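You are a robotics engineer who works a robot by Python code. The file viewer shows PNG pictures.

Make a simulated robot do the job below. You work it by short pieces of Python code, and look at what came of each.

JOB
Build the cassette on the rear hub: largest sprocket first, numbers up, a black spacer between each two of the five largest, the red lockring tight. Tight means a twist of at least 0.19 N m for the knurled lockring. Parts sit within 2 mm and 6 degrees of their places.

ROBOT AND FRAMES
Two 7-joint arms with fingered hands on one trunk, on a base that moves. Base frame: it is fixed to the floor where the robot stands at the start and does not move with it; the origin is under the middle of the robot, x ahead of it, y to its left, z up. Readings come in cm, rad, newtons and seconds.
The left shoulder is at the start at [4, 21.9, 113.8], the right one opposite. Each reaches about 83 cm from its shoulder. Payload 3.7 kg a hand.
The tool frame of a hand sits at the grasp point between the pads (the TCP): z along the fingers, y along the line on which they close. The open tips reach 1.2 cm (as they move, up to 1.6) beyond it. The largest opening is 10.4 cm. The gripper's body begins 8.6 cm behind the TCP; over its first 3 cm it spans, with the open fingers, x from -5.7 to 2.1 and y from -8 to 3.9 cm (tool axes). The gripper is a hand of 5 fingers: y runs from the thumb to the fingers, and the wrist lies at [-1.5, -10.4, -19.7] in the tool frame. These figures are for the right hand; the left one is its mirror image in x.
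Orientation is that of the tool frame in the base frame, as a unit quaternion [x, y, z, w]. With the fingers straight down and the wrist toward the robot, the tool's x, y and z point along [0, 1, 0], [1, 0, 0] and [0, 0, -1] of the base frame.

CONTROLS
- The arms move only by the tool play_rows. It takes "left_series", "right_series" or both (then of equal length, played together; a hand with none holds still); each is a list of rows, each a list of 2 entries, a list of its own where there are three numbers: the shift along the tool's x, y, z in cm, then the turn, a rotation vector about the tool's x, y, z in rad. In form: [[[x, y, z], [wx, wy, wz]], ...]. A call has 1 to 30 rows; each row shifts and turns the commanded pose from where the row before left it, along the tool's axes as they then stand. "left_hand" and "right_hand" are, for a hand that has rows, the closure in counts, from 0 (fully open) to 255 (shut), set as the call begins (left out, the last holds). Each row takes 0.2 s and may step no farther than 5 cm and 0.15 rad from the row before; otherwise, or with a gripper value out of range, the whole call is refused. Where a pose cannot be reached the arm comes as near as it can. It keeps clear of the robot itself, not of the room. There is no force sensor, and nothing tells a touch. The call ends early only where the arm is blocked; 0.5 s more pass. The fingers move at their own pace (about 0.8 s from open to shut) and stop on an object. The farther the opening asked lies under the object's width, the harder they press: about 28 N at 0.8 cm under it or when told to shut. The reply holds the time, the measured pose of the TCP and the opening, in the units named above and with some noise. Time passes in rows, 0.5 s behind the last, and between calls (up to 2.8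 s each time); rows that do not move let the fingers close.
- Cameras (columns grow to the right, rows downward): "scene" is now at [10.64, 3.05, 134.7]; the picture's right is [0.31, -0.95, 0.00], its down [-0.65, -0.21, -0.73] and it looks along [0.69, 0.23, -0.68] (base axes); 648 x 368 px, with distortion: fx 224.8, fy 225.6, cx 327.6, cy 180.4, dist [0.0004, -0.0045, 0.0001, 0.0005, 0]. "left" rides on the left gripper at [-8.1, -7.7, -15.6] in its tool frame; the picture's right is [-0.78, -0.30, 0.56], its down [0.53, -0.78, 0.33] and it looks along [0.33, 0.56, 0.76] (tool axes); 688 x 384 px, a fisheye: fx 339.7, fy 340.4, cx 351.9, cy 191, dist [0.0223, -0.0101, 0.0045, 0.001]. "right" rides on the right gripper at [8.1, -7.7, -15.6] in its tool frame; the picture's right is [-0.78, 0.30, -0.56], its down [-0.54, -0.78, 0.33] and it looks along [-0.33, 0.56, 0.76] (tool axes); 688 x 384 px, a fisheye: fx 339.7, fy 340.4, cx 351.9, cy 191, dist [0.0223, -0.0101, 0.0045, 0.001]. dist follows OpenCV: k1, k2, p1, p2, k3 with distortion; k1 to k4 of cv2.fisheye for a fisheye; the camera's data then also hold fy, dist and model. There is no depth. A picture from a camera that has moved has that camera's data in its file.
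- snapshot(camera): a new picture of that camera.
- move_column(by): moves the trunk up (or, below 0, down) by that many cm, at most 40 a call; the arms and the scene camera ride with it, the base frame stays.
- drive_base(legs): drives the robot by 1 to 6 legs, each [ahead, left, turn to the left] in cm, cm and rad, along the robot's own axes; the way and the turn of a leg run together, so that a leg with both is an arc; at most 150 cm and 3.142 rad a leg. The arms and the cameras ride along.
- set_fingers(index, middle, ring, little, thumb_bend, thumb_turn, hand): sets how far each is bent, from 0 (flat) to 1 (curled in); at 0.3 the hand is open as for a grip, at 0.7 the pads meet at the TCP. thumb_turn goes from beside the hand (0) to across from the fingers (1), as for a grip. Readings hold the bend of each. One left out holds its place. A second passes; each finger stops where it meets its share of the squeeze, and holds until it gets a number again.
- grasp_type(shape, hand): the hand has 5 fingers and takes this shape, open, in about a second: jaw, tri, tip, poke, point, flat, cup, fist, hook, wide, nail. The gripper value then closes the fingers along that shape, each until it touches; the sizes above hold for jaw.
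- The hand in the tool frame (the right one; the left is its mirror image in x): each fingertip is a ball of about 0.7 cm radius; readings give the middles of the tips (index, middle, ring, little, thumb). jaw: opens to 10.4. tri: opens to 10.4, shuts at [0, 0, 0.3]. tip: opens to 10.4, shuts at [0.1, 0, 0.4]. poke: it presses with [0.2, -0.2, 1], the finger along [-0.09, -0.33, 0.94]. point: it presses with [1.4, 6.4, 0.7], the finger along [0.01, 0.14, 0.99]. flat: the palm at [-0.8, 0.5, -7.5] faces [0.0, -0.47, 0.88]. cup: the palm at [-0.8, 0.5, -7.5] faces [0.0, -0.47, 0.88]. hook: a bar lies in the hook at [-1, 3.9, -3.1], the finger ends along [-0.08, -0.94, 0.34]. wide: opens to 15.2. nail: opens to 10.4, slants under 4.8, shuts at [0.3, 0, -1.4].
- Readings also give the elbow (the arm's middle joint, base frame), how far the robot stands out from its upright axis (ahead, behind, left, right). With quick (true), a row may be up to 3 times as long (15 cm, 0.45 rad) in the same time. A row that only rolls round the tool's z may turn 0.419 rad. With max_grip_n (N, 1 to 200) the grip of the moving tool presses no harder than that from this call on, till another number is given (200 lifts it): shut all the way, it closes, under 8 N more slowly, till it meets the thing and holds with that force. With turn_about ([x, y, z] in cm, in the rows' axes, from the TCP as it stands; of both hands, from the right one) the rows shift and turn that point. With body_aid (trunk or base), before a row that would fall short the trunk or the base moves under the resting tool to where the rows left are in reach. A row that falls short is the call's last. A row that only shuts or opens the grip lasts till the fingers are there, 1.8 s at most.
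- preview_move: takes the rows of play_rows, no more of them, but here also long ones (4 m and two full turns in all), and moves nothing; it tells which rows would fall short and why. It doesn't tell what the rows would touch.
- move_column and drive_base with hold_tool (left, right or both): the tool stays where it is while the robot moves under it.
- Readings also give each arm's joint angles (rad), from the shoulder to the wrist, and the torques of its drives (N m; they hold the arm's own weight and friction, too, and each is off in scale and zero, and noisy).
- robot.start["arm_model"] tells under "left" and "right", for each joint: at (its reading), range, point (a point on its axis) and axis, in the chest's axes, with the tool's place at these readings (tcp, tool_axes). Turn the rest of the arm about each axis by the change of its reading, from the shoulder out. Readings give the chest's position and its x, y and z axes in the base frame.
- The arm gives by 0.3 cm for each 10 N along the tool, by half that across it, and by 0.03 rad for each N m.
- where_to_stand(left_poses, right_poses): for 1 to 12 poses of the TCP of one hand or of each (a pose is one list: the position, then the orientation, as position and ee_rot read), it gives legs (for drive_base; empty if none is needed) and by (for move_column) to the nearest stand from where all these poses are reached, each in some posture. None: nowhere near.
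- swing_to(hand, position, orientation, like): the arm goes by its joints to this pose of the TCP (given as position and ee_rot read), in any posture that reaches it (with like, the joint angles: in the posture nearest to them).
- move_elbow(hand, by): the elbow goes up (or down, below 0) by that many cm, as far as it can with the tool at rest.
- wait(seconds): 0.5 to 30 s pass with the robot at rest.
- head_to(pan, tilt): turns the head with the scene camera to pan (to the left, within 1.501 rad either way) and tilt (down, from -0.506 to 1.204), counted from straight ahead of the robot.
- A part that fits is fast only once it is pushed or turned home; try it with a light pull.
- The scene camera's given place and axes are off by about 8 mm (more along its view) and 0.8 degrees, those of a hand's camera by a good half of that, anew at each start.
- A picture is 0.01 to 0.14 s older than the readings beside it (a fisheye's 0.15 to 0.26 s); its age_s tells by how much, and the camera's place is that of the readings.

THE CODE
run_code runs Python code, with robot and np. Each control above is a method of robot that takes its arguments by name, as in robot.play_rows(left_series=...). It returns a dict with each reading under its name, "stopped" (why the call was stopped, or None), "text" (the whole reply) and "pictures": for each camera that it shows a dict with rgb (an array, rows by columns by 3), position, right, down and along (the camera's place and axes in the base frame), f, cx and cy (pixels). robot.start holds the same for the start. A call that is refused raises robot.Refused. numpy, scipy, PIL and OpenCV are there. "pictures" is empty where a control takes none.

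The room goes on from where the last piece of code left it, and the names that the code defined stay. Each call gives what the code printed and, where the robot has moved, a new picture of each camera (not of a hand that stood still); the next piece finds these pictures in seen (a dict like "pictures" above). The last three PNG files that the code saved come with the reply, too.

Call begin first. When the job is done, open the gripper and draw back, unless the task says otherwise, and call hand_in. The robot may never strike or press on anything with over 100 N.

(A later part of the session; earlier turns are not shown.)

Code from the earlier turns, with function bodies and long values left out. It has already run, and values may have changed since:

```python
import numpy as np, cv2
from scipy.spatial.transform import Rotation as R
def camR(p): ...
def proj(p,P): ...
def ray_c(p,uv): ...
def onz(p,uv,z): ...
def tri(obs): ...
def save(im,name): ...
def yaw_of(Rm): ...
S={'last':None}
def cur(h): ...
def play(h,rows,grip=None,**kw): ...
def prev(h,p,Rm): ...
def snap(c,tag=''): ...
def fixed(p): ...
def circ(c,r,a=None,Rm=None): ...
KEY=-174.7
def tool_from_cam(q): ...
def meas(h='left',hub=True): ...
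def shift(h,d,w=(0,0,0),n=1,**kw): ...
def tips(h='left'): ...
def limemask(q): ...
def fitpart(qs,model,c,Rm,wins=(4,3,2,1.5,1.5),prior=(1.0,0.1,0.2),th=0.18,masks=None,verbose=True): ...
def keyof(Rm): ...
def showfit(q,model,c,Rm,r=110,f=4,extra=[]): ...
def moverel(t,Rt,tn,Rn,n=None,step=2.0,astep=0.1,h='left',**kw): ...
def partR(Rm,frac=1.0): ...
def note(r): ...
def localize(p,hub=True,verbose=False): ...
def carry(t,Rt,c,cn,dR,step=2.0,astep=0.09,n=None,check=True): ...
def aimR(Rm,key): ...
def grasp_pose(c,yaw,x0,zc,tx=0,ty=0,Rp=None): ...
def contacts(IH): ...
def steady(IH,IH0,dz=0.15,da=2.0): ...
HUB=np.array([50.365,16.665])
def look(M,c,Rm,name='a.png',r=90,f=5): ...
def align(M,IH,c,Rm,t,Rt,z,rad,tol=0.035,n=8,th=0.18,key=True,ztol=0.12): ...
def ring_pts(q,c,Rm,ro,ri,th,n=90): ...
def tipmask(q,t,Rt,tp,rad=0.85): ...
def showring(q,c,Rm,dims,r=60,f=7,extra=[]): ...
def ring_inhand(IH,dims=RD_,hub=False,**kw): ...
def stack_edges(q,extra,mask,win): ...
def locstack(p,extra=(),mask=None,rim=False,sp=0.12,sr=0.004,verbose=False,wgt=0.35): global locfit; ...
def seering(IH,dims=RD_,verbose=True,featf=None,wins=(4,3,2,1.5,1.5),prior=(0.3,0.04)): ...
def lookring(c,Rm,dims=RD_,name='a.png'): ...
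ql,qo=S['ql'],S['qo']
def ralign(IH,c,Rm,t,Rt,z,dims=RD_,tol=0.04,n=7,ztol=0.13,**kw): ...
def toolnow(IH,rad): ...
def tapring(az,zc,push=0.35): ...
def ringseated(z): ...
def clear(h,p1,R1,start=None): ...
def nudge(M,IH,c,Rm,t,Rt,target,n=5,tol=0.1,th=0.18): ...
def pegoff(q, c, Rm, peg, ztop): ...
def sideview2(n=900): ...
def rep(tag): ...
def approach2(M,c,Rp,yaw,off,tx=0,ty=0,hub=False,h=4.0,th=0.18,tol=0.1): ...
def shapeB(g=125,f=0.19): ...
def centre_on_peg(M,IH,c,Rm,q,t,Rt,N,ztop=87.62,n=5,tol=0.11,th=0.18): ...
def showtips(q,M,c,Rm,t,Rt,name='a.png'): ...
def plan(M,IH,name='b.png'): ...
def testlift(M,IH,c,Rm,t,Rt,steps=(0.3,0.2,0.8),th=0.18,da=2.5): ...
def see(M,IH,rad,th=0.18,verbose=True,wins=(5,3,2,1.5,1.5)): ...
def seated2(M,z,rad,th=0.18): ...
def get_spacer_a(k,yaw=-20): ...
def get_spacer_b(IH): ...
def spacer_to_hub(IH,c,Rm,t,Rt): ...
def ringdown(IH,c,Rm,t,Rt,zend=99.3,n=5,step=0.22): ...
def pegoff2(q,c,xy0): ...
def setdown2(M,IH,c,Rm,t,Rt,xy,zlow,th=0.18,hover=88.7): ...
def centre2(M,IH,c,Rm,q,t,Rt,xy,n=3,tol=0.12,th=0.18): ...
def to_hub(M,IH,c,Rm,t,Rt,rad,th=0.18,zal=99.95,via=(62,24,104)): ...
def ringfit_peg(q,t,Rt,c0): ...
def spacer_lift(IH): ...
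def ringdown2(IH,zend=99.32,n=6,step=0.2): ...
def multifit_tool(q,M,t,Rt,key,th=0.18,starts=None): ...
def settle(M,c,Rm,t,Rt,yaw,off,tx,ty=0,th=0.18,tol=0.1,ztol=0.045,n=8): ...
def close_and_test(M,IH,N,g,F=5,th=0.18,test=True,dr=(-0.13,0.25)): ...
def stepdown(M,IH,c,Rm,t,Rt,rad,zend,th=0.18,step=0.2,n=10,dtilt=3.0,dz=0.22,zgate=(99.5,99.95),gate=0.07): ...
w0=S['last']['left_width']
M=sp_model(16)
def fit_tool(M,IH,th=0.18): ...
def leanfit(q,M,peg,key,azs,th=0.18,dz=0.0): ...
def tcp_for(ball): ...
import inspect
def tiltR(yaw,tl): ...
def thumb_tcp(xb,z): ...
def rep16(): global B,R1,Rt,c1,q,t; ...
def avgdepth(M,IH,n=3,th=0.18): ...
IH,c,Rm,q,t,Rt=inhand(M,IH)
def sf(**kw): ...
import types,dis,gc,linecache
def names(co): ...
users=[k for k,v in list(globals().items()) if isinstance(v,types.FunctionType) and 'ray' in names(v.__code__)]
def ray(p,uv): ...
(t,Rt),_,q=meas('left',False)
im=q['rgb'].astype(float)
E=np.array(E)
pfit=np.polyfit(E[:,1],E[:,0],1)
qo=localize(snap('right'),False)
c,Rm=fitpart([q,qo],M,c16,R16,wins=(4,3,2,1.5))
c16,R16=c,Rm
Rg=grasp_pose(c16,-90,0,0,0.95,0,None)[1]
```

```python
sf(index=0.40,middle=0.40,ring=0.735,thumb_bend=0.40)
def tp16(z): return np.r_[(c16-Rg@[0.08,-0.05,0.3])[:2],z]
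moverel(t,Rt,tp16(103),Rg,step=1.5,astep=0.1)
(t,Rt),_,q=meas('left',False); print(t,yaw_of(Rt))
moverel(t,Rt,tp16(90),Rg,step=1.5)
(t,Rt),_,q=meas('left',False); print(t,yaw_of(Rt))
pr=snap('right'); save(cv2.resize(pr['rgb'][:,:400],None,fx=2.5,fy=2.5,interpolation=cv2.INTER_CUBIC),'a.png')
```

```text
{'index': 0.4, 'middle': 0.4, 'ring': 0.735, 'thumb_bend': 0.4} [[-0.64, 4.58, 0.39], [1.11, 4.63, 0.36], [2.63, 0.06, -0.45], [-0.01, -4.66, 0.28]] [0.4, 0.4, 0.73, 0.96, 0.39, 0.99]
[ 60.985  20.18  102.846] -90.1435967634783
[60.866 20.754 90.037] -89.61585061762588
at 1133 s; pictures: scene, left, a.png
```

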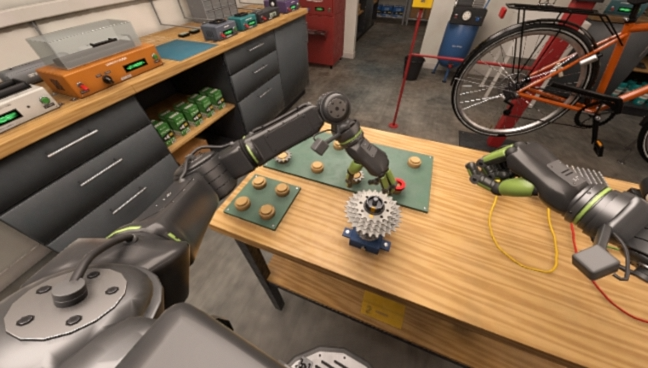

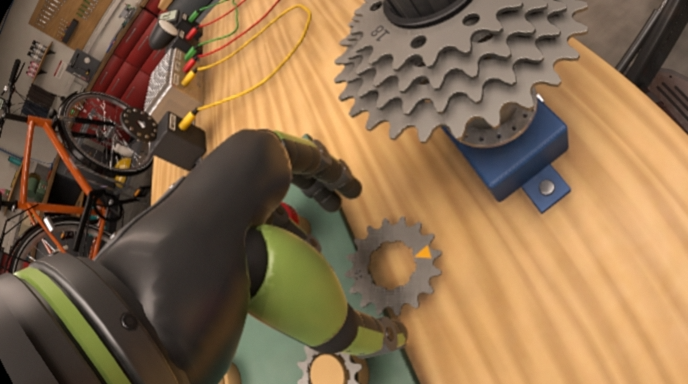

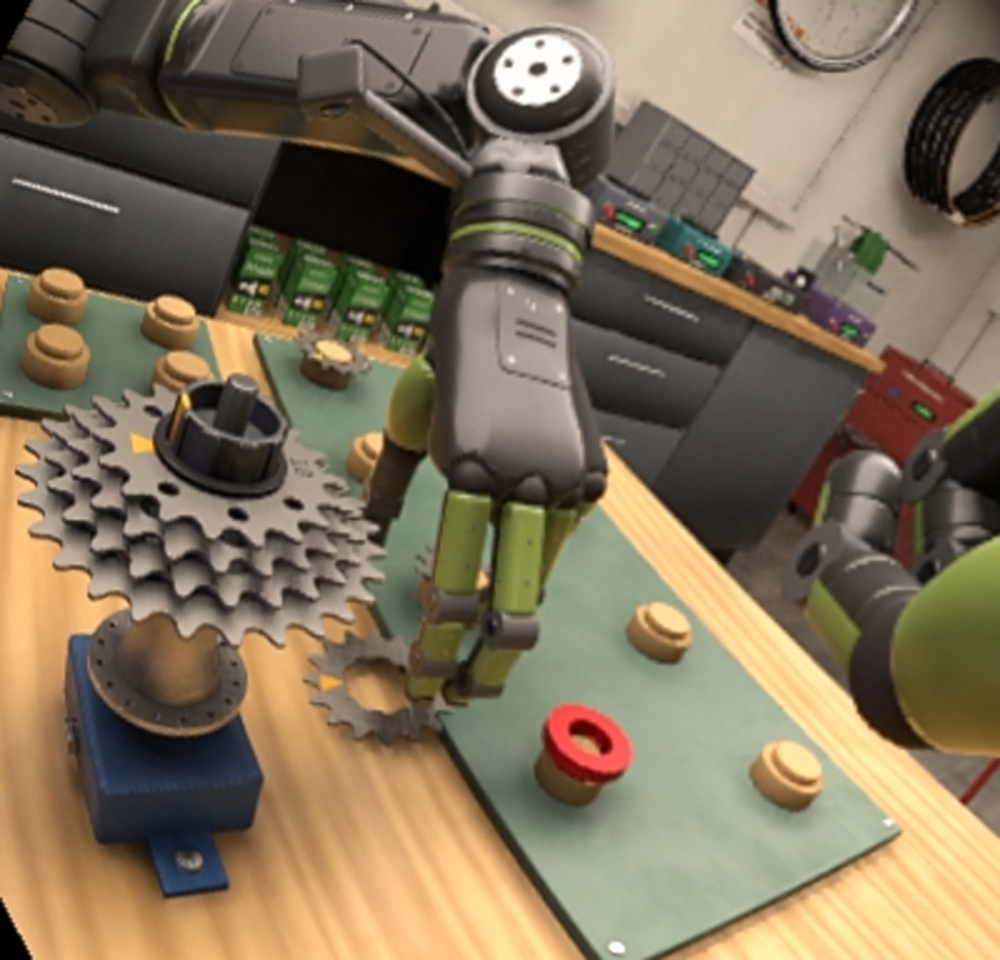

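```python
cO,RO=c16.copy(),R16.copy()
def both(verbose=True,wins=(5,3,2,1.5,1.5)):
    global IH,cO,RO,t,Rt,ql,qo
    pl=fixed(snap('left')); qo=localize(snap('right'),False); t,Rt=tool_from_cam(pl); ql=pl
    c,Rm=fitpart([pl],M,t+Rt@IH[0],Rt@IH[1],wins=wins,verbose=False); IH=(Rt.T@(c-t),Rt.T@Rm)
    tr=cO-Rt@IH[0]
    cO1,RO1=fitpart([qo],M,cO,RO,wins=(3,2,1.5),verbose=False,masks=[limemask(qo)|tipmask(qo,tr,Rt,tips())])
    print('IH',IH[0].round(2),'world tilt',np.degrees(Rm[:2,2]).round(1),'key',round(keyof(Rm),1),'| obs',cO1.round(2),np.degrees(RO1[:2,2]).round(1),'| TCP read',t.round(2))
    contacts(IH); S['cl']=(c,Rm); S['co']=(cO1,RO1)
    return c,Rm
def showboth():
    c,Rm=S['cl']; cur_=[circ(t+Rt@u,0.7,np.linspace(0,2*np.pi,24),Rt) for u in tips()[[0,1,2,4]]]
    a=showfit(ql,M,c,Rm,r=120,f=3,extra=cur_); b=showfit(qo,M,*S['co'],r=60,f=6); save(np.hstack([a,b]),'a.png')
IH=(Rt.T@(c16-t),Rt.T@R16)
c,Rm=both(wins=(8,6,4,3,2,1.5))
for zc in (1.6,0.95):
    want=np.array([0.08,-0.05,zc]); tn=c-Rg@want
    IH=(want,Rg.T@Rm); moverel(t,Rt,tn,Rg,step=0.6); c,Rm=both(wins=(8,6,4,3,2,1.5))
showboth()
```

```text
IH [0.4  0.43 4.44] world tilt [-9.  -0.6] key 172.5 | obs [61.09 20.58 85.82] [-9.1 -0.5] | TCP read [60.81 20.8  90.02]
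  r [4.08 4.33 3.   5.18] depth [-4.33 -4.09 -4.56 -4.16] bend [0.4, 0.4, 0.73, 0.96, 0.39, 0.99]
IH [-0.11 -0.05  1.85] world tilt [-9.4 -0.3] key 172.7 | obs [61.22 20.86 85.54] [-9.6 -0.5] | TCP read [61.24 20.37 87.24]
  r [4.6  4.87 3.09 4.66] depth [-1.71 -1.46 -1.91 -1.52] bend [0.4, 0.4, 0.73, 0.96, 0.39, 0.99]
IH [ 0.09 -0.09  0.55] world tilt [-6.  -0.8] key 172.9 | obs [61.14 20.69 85.81] [-6.7 -0.9] | TCP read [61.07 20.34 86.4 ]
  r [4.71 4.83 2.64 4.58] depth [-0.48 -0.33 -0.88 -0.23] bend [0.4, 0.4, 0.73, 0.96, 0.39, 0.99]
at 1135 s; pictures: scene, left, a.png
```

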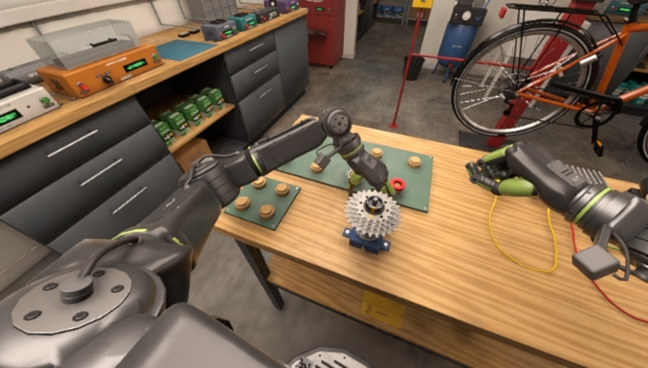

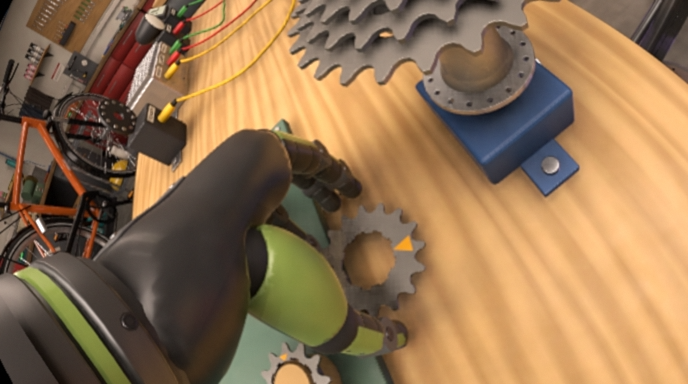

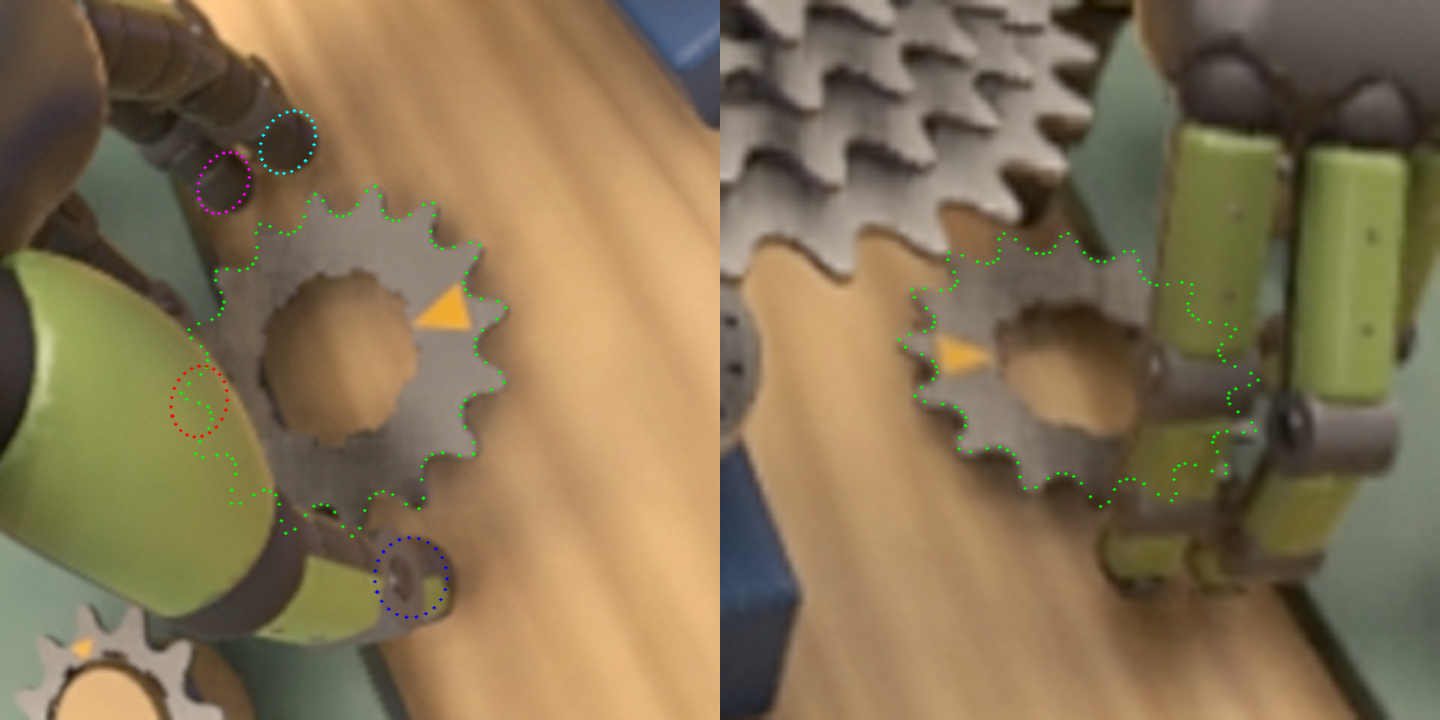

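```python
for i in range(5):
    shift('left',[0,0,-0.07],n=1); IH=(IH[0]-[0,0,0.1],IH[1]); c,Rm=both()
    if abs(np.degrees(Rm[0,2]))<1.2: break
showboth()
```

```text
IH [ 0.11 -0.15  0.31] world tilt [0.2 0.3] key 172.7 | obs [61.15 20.7  85.99] [-0.2 -0.8] | TCP read [61.03 20.36 86.32]
  r [4.79 4.88 2.6  4.51] depth [-0.07 -0.1  -0.92 -0.07] bend [0.4, 0.4, 0.73, 0.96, 0.39, 0.99]
at 1135 s; pictures: scene, a.png
```

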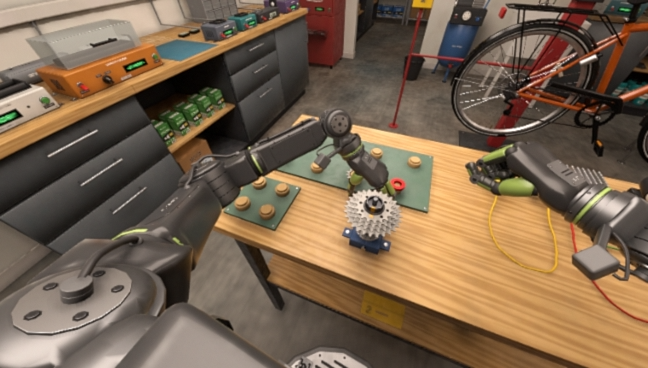

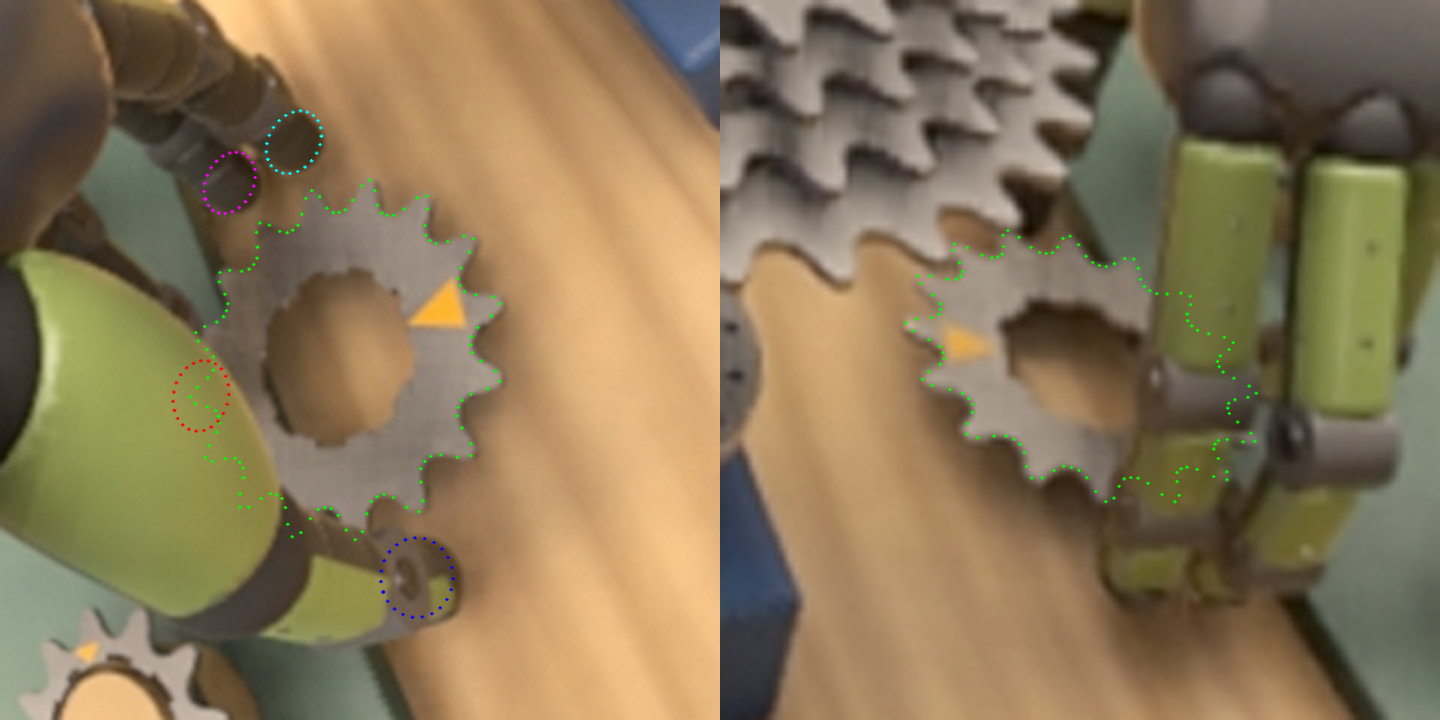

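```python
sf(index=0.452,middle=0.456,thumb_bend=0.43); c,Rm=both()
note(robot.wait(seconds=0.5)); c,Rm=both()
showboth()
```

```text
{'index': 0.452, 'middle': 0.456, 'thumb_bend': 0.43} [[-0.63, 4.09, 0.38], [1.1, 3.98, 0.36], [2.7, 0.12, -0.51], [0.0, -4.46, 0.29]] [0.44, 0.45, 0.73, 0.96, 0.41, 0.99]
IH [ 0.1  -0.16  0.3 ] world tilt [-1.1  0.3] key 172.7 | obs [61.18 20.73 85.94] [-1.6 -0.7] | TCP read [61.03 20.35 86.33]
  r [4.32 4.26 2.63 4.3 ] depth [-0.08 -0.07 -0.86 -0.04] bend [0.44, 0.45, 0.73, 0.96, 0.41, 0.99]
IH [ 0.09 -0.17  0.37] world tilt [0.3 0.5] key 172.5 | obs [61.01 20.41 86.22] [ 0.2 -1.7] | TCP read [61.06 20.34 86.35]
  r [4.32 4.27 2.55 4.3 ] depth [-0.12 -0.15 -1.   -0.13] bend [0.44, 0.45, 0.73, 0.96, 0.41, 0.99]
at 1137 s; pictures: scene, left, a.png
```

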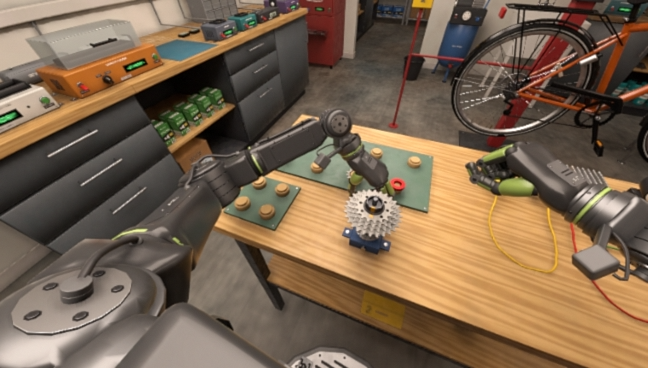

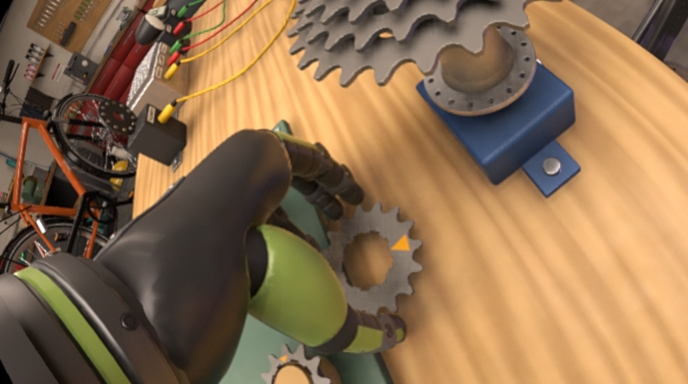

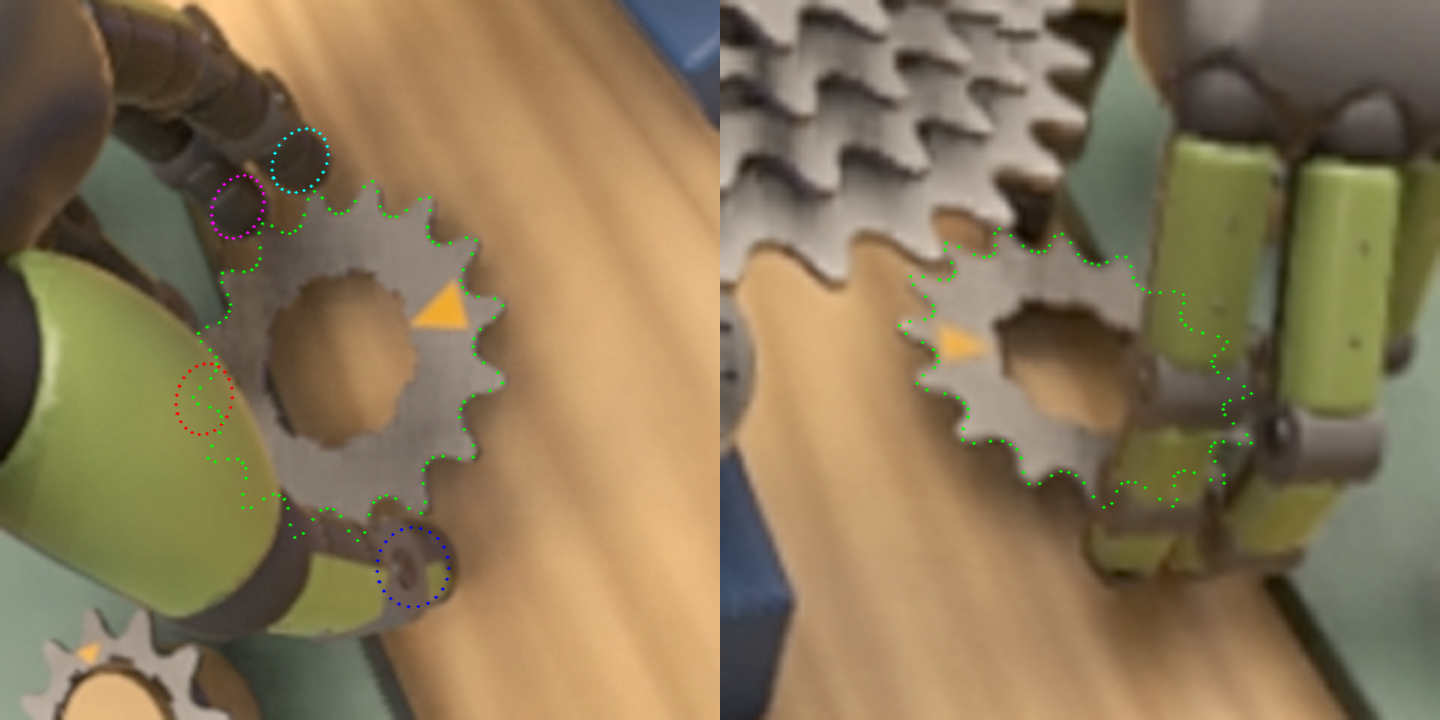

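```python
sf(index=0.505,middle=0.51,thumb_bend=0.49); c,Rm=both()
note(robot.wait(seconds=1.0)); c,Rm=both(); print(tips()[[0,1,2,4]].round(2).tolist())
showboth()
```

```text
{'index': 0.505, 'middle': 0.51, 'thumb_bend': 0.49} [[-0.61, 3.82, 0.41], [1.04, 3.67, 0.34], [2.67, 0.1, -0.51], [0.28, -4.06, 0.32]] [0.46, 0.47, 0.73, 0.96, 0.44, 1.0]
IH [ 0.14 -0.11  0.25] world tilt [-0.7 -0.3] key 172.3 | obs [61.15 20.56 86.03] [-1.  -0.3] | TCP read [61.03 20.35 86.33]
  r [4.   3.89 2.55 3.95] depth [-0.04 -0.08 -0.83  0.07] bend [0.46, 0.47, 0.73, 0.96, 0.44, 1.0]
IH [ 0.15 -0.08  0.28] world tilt [-0.5 -0.2] key 172.0 | obs [61.5  21.13 85.48] [-0.9 -1.5] | TCP read [61.03 20.36 86.34]
  r [3.97 3.85 2.53 4.03] depth [-0.06 -0.11 -0.87  0.01] bend [0.46, 0.47, 0.73, 0.96, 0.44, 1.0]
[[-0.61, 3.82, 0.41], [1.04, 3.67, 0.34], [2.67, 0.1, -0.51], [0.12, -4.11, 0.3]]
at 1139 s; pictures: scene, left, a.png
```

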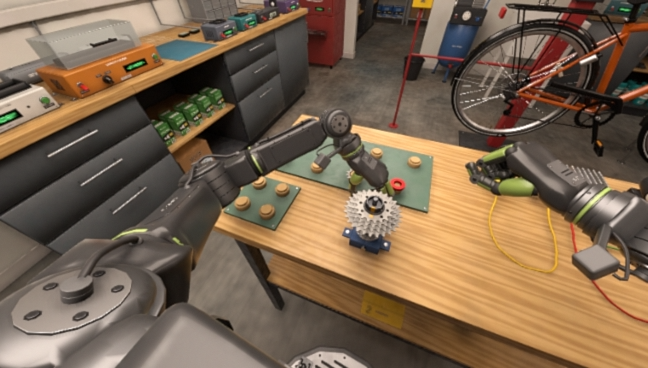

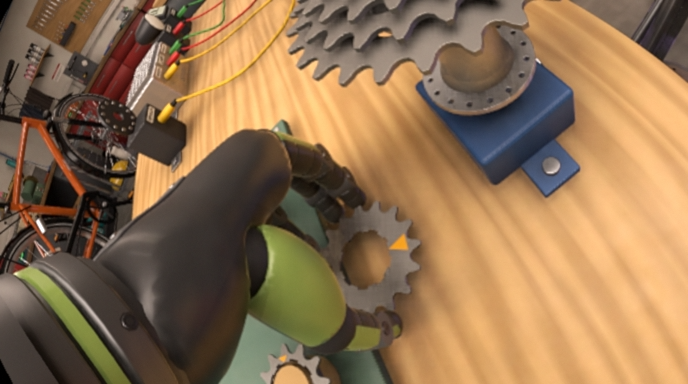

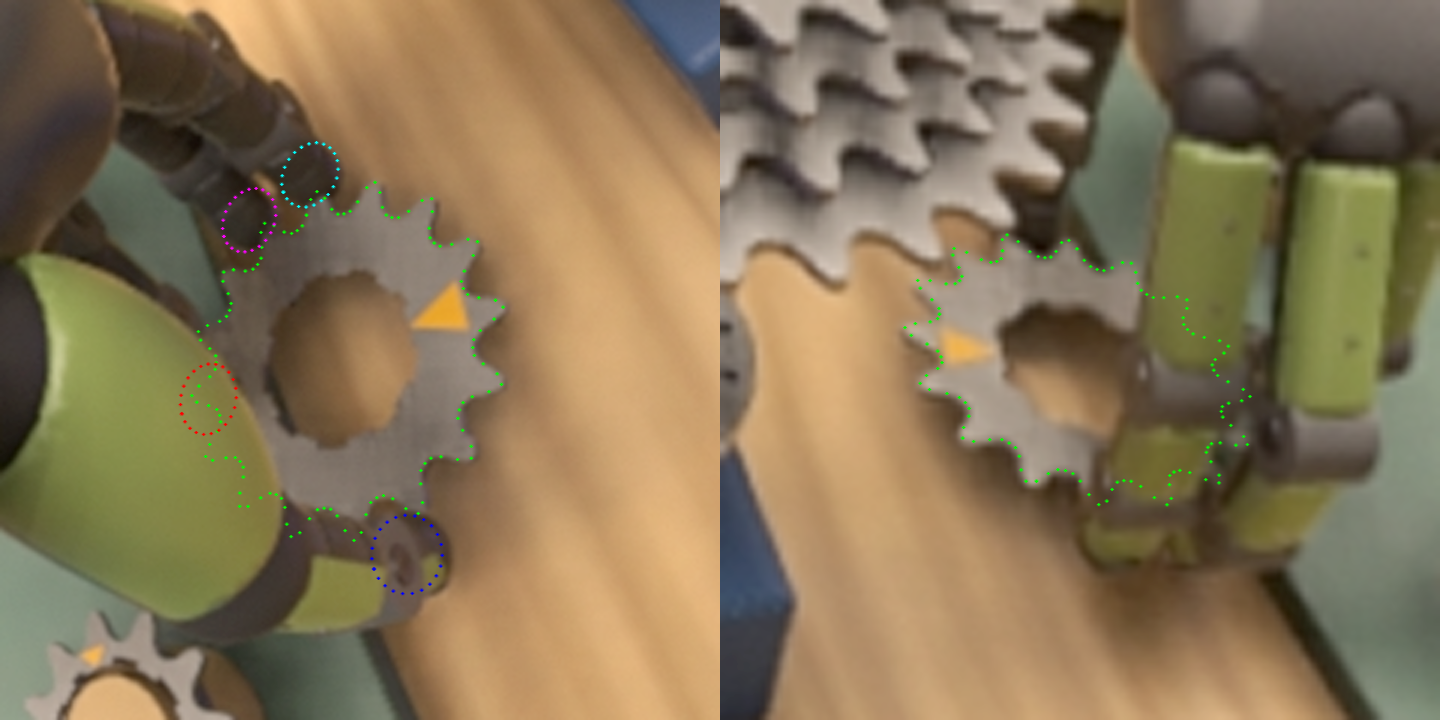

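```python
def ih(n=1,wins=(4,2.5,1.5,1.5),th=0.18):
    global IH,t,Rt,ql
    L=[];Rs=[]
    for i in range(n):
        pl=fixed(snap('left')); t,Rt=tool_from_cam(pl); ql=pl
        c,Rm=fitpart([pl],M,t+Rt@IH[0],Rt@IH[1],wins=wins,th=th,verbose=False); L.append(Rt.T@(c-t)); Rs.append(Rt.T@Rm)
    IH=(np.mean(L,0),R.from_matrix(np.array(Rs)).mean().as_matrix()); c=t+Rt@IH[0]; Rm=Rt@IH[1]
    P=(tips()-IH[0])@IH[1]
    print('IH',IH[0].round(2),np.degrees(IH[1][:2,2]).round(1),'px',proj(pl,c[None])[0].round(2),'z %.2f'%c[2],'depth',(-P[:,2]-0.09)[[0,1,2,4]].round(2),'r',np.linalg.norm(P[:,:2],axis=1)[[0,1,4]].round(2),'w',S['last']['left_width'])
    S['cl']=(c,Rm); return c,Rm
c,Rm=ih(3)
shift('left',[0,0,0.25],n=2); c,Rm=ih(3)
shift('left',[0,0,0.3],n=2); c,Rm=ih(3)
for i in range(2):
    note(robot.wait(seconds=2.0)); c,Rm=ih(3)
c,Rm=both(); showboth()
```

```text
IH [ 0.16 -0.08  0.29] [-0.5  1.2] px [363.06 258.45] z 86.04 depth [-0.06 -0.12 -0.87  0.  ] r [3.97 3.85 4.03] w 6.38
IH [ 0.15 -0.08  0.27] [-0.   1.5] px [362.93 258.32] z 86.04 depth [-0.05 -0.12 -0.9   0.04] r [3.97 3.85 4.03] w 6.38
IH [ 0.12 -0.07  0.31] [0.2 0.7] px [363.72 258.13] z 86.42 depth [-0.04 -0.11 -0.95 -0.01] r [3.96 3.85 3.98] w 6.39
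IH [ 0.17 -0.07  0.29] [-0.6  1.5] px [362.84 258.42] z 86.44 depth [-0.08 -0.01 -0.9   0.07] r [3.97 4.04 3.98] w 6.39
IH [ 0.18 -0.06  0.31] [-0.5  1.4] px [362.87 258.39] z 86.42 depth [-0.09 -0.01 -0.92  0.05] r [3.96 4.03 3.99] w 6.39
IH [ 0.18 -0.06  0.3 ] world tilt [-0.7 -0.4] key 172.0 | obs [60.82 19.79 86.93] [-7.4  2.8] | TCP read [61.26 20.2  86.73]
  r [3.96 4.03 2.52 3.99] depth [-0.08 -0.01 -0.91  0.05] bend [0.46, 0.46, 0.73, 0.96, 0.44, 1.0]
at 1145 s; pictures: scene, left, a.png
```

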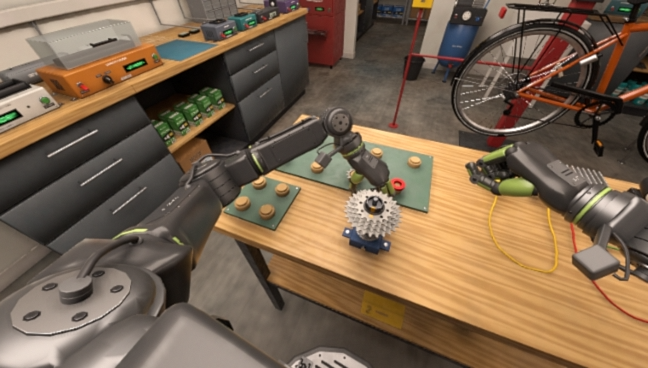

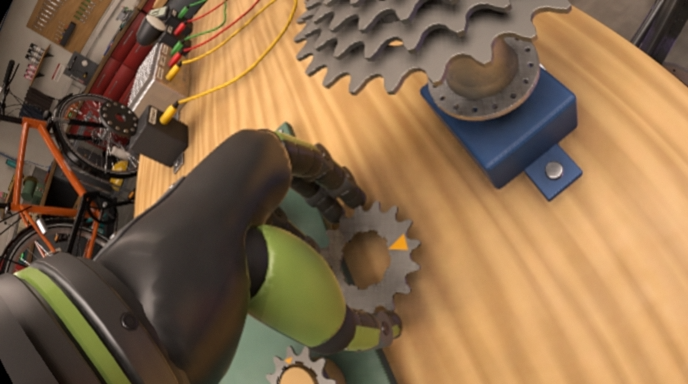

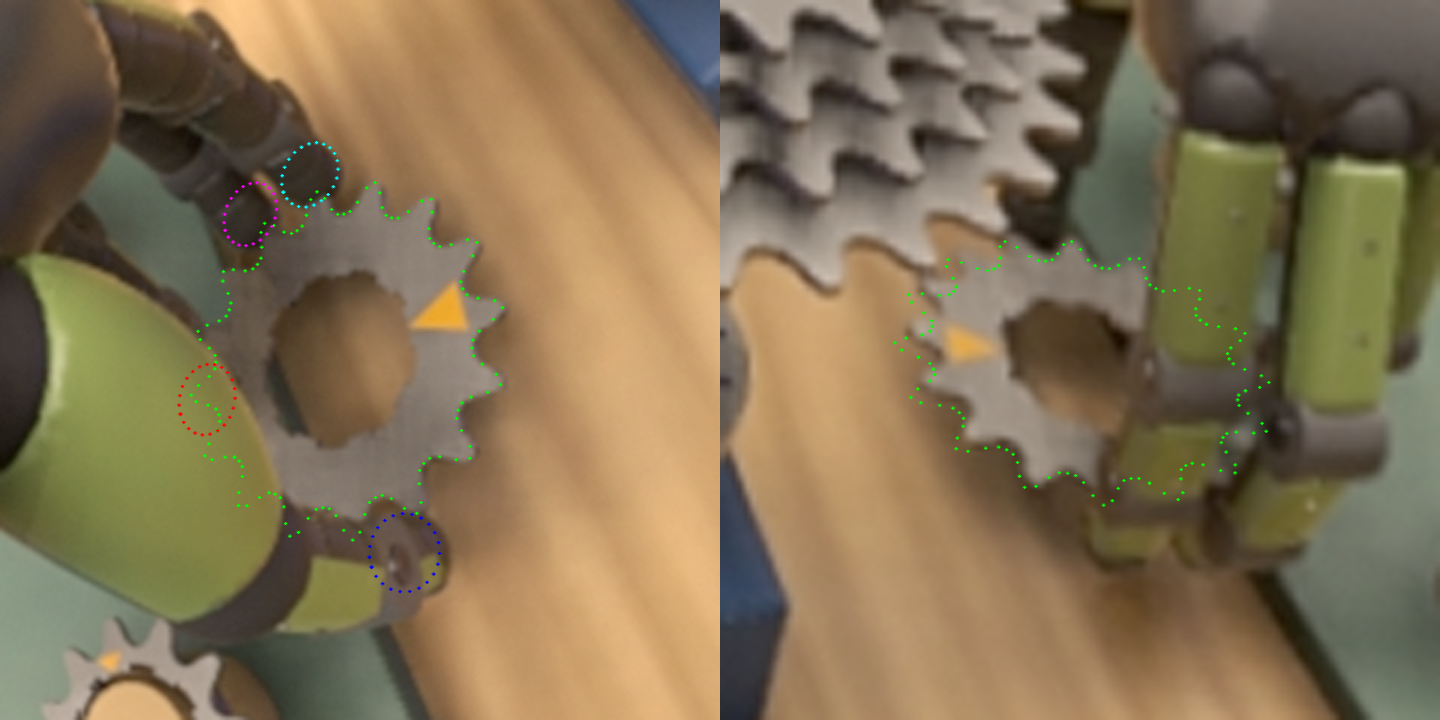

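```python
sf(ring=0.775); c,Rm=ih(3)
Rm_=cur('left')[1]
def rowsof(ds): return [[list(map(float,Rm_.T@np.array(d))),[0,0,0]] for d in ds]
e=np.array([-0.093,1,0])
for k in range(2):
    play('left',rowsof([[0,0,0.6],[0,0,-0.6]]*2+[e*0.8,-e*0.8,-e*0.8,e*0.8]*2+[[0.6,0,0.1],[-0.6,0,-0.1]]*2)); c,Rm=ih(3)
note(robot.wait(seconds=5)); c,Rm=ih(3)
```

```text
{'ring': 0.775} [[-0.61, 3.82, 0.41], [1.1, 3.73, 0.38], [2.66, -0.44, -0.82], [0.11, -4.12, 0.19]] [0.46, 0.46, 0.75, 0.96, 0.44, 1.0]
IH [ 0.07 -0.09  0.24] [-0.8  1.3] px [363.87 257.84] z 86.48 depth [-0.02 -0.02 -1.11 -0.06] r [3.97 3.96 4.03] w 6.38
IH [ 0.13 -0.06  0.3 ] [-1.   1.3] px [363.37 258.03] z 86.59 depth [-0.08 -0.08 -1.15 -0.1 ] r [3.95 3.91 4.06] w 6.38
IH [ 0.13 -0.06  0.31] [-0.9  1.2] px [363.48 258.08] z 86.51 depth [-0.08 -0.08 -1.17 -0.12] r [3.96 3.92 4.06] w 6.38
IH [ 0.13 -0.07  0.28] [-1.   1.4] px [363.37 258.05] z 86.51 depth [-0.07 -0.07 -1.14 -0.08] r [3.96 3.92 4.05] w 6.38
at 1158 s; pictures: scene
```

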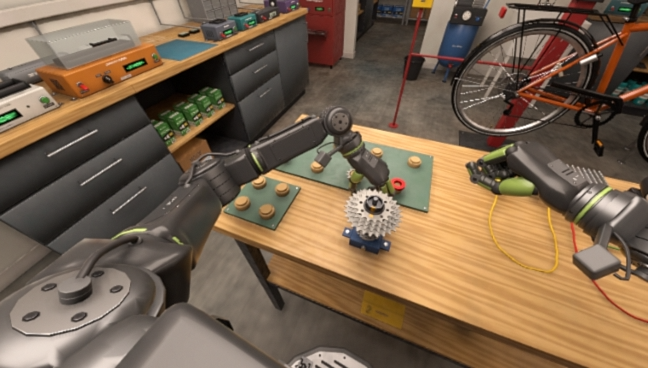

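```python
IHref=IH; px0=proj(ql,c[None])[0]
def chk(n=2,tol=1.8,th=0.18):
    c,Rm=ih(n,th=th); d=np.linalg.norm(proj(ql,c[None])[0]-px0); a=np.degrees(np.linalg.norm(IH[1][:,2]-IHref[1][:,2]))
    assert d<tol and a<3.5 and abs(S['last']['left_width']-w0)<0.15,(d,a)
    return c,Rm
w0=S['last']['left_width']
for z in (89,95,102.4):
    carry(t,Rt,c,np.r_[61.3,20.4,z],partR(Rm),step=1.0); c,Rm=chk()
c=t+Rt@IHref[0]; Rm=Rt@IHref[1]
carry(t,Rt,c,np.r_[HUB,102.3],aimR(Rm,KEY),step=1.0,astep=0.04)
IH,c,Rm,t,Rt=see(M,IHref,3.6); look(M,c,Rm); contacts(IH)
```

```text
IH [ 0.13 -0.08  0.27] [-0.6  2.1] px [363.26 258.17] z 88.92 depth [-0.09 -0.1  -1.14 -0.02] r [3.97 3.93 4.04] w 6.38
IH [-0.03 -0.24  0.02] [-0.9  1.7] px [363.98 258.58] z 95.52 depth [ 0.17  0.17 -0.89  0.19] r [4.11 4.13 3.88] w 6.38
IH [ 0.02 -0.17  0.14] [-1.3  1.4] px [364.15 258.34] z 102.14 depth [ 0.07  0.08 -0.99  0.06] r [4.05 4.05 3.95] w 6.38
off [ 0.302 -0.122] z 102.29 tilt [-0.2 -0.9] dkey 0.1 | in hand [ 0.14 -0.06  0.3 ] [-1.1  2.2] inl [63, 46]
  r [3.95 3.91 2.57 4.06] depth [-0.15 -0.14 -1.15 -0.04] bend [0.46, 0.46, 0.75, 0.96, 0.44, 1.0]
at 1165 s; pictures: scene, left, a.png
```

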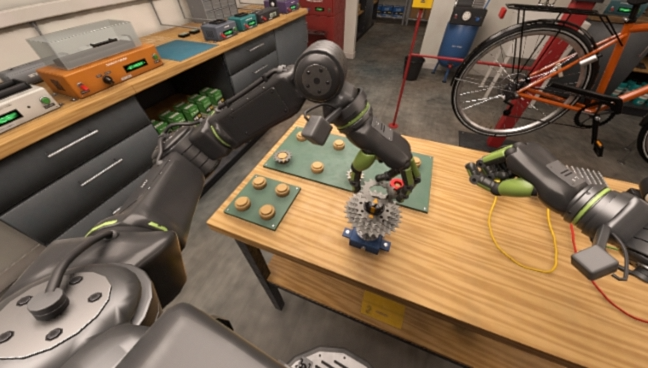

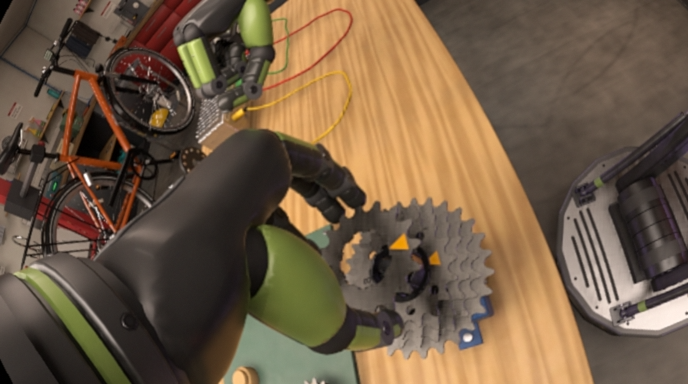

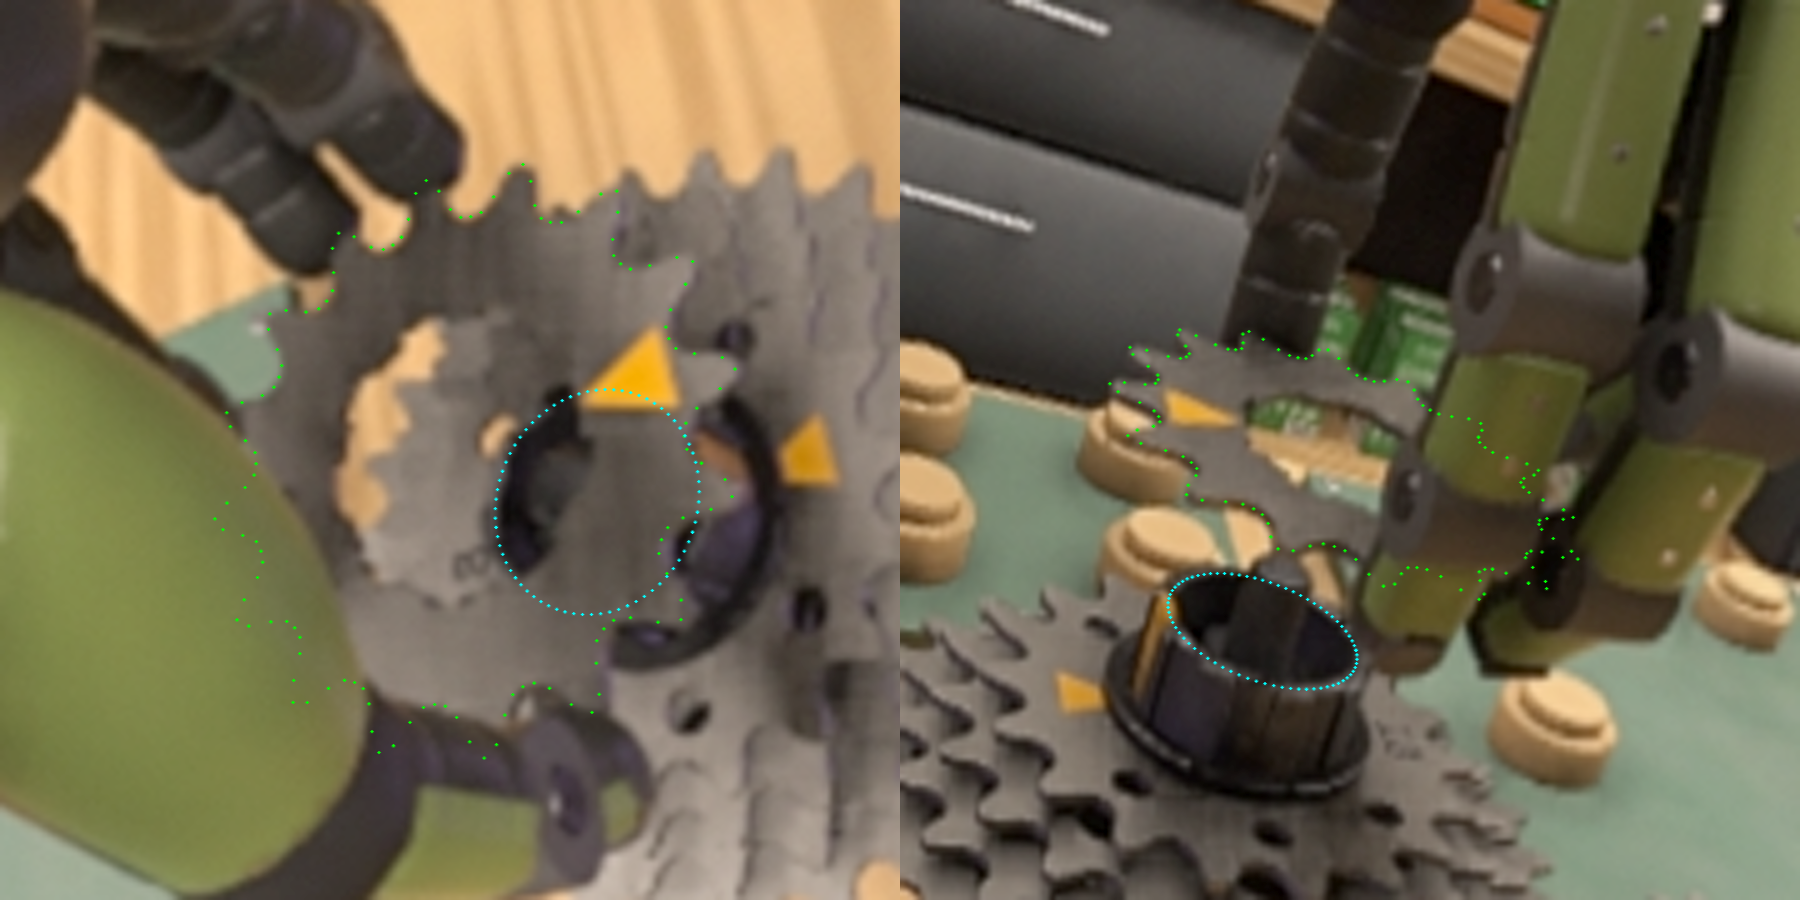

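```python
IH0=IH
carry(t,Rt,c,np.r_[HUB,100.9],aimR(Rm,KEY),step=0.5); IH,c,Rm,t,Rt=see(M,IH0,3.6)
assert steady(IH,IH0,dz=0.3,da=3)
carry(t,Rt,c,np.r_[HUB,100.25],aimR(Rm,KEY),step=0.5); IH,c,Rm,t,Rt=see(M,IH0,3.6)
assert steady(IH,IH0,dz=0.3,da=3)
IH,c,Rm,t,Rt=align(M,IH,c,Rm,t,Rt,99.95,3.6,tol=0.04,n=7)
look(M,c,Rm); contacts(IH)
```

```text
off [-0.111  0.001] z 101.08 tilt [0.1 0.6] dkey 0.1 | in hand [ 0.12 -0.1   0.25] [-1.   2.1] inl [53, 60]
  drift 0.07 0.21 OK
off [ 0.068 -0.016] z 100.29 tilt [0.1 0.1] dkey 0.1 | in hand [ 0.11 -0.09  0.26] [-0.9  1.8] inl [62, 55]
  drift 0.065 0.48 OK
off [0.082 0.004] z 99.94 tilt [0.  0.4] dkey 0.2 | in hand [ 0.11 -0.09  0.27] [-0.8  1.6] inl [58, 68]
off [-0.075  0.05 ] z 99.82 tilt [-0.1  0.6] dkey 0.2 | in hand [ 0.12 -0.08  0.28] [-0.9  1.3] inl [59, 66]
off [-0.043 -0.033] z 99.83 tilt [0.1 0.5] dkey 0.2 | in hand [ 0.08 -0.1   0.27] [-0.7  0.8] inl [57, 73]
off [-0.015 -0.056] z 99.94 tilt [ 0.  -0.2] dkey 0.3 | in hand [ 0.11 -0.08  0.29] [-0.7  1.5] inl [58, 70]
off [ 0.085 -0.011] z 99.99 tilt [-0.3 -0.2] dkey 0.3 | in hand [ 0.13 -0.07  0.3 ] [-1.   1.4] inl [65, 68]
off [0.021 0.015] z 100.00 tilt [-0.2 -0.6] dkey 0.1 | in hand [ 0.12 -0.09  0.25] [-0.8  1.7] inl [60, 59]
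aligned
  r [3.98 3.95 2.59 4.03] depth [-0.06 -0.06 -1.11 -0.03] bend [0.46, 0.46, 0.75, 0.96, 0.44, 1.0]
at 1170 s; pictures: scene, left, a.png
```

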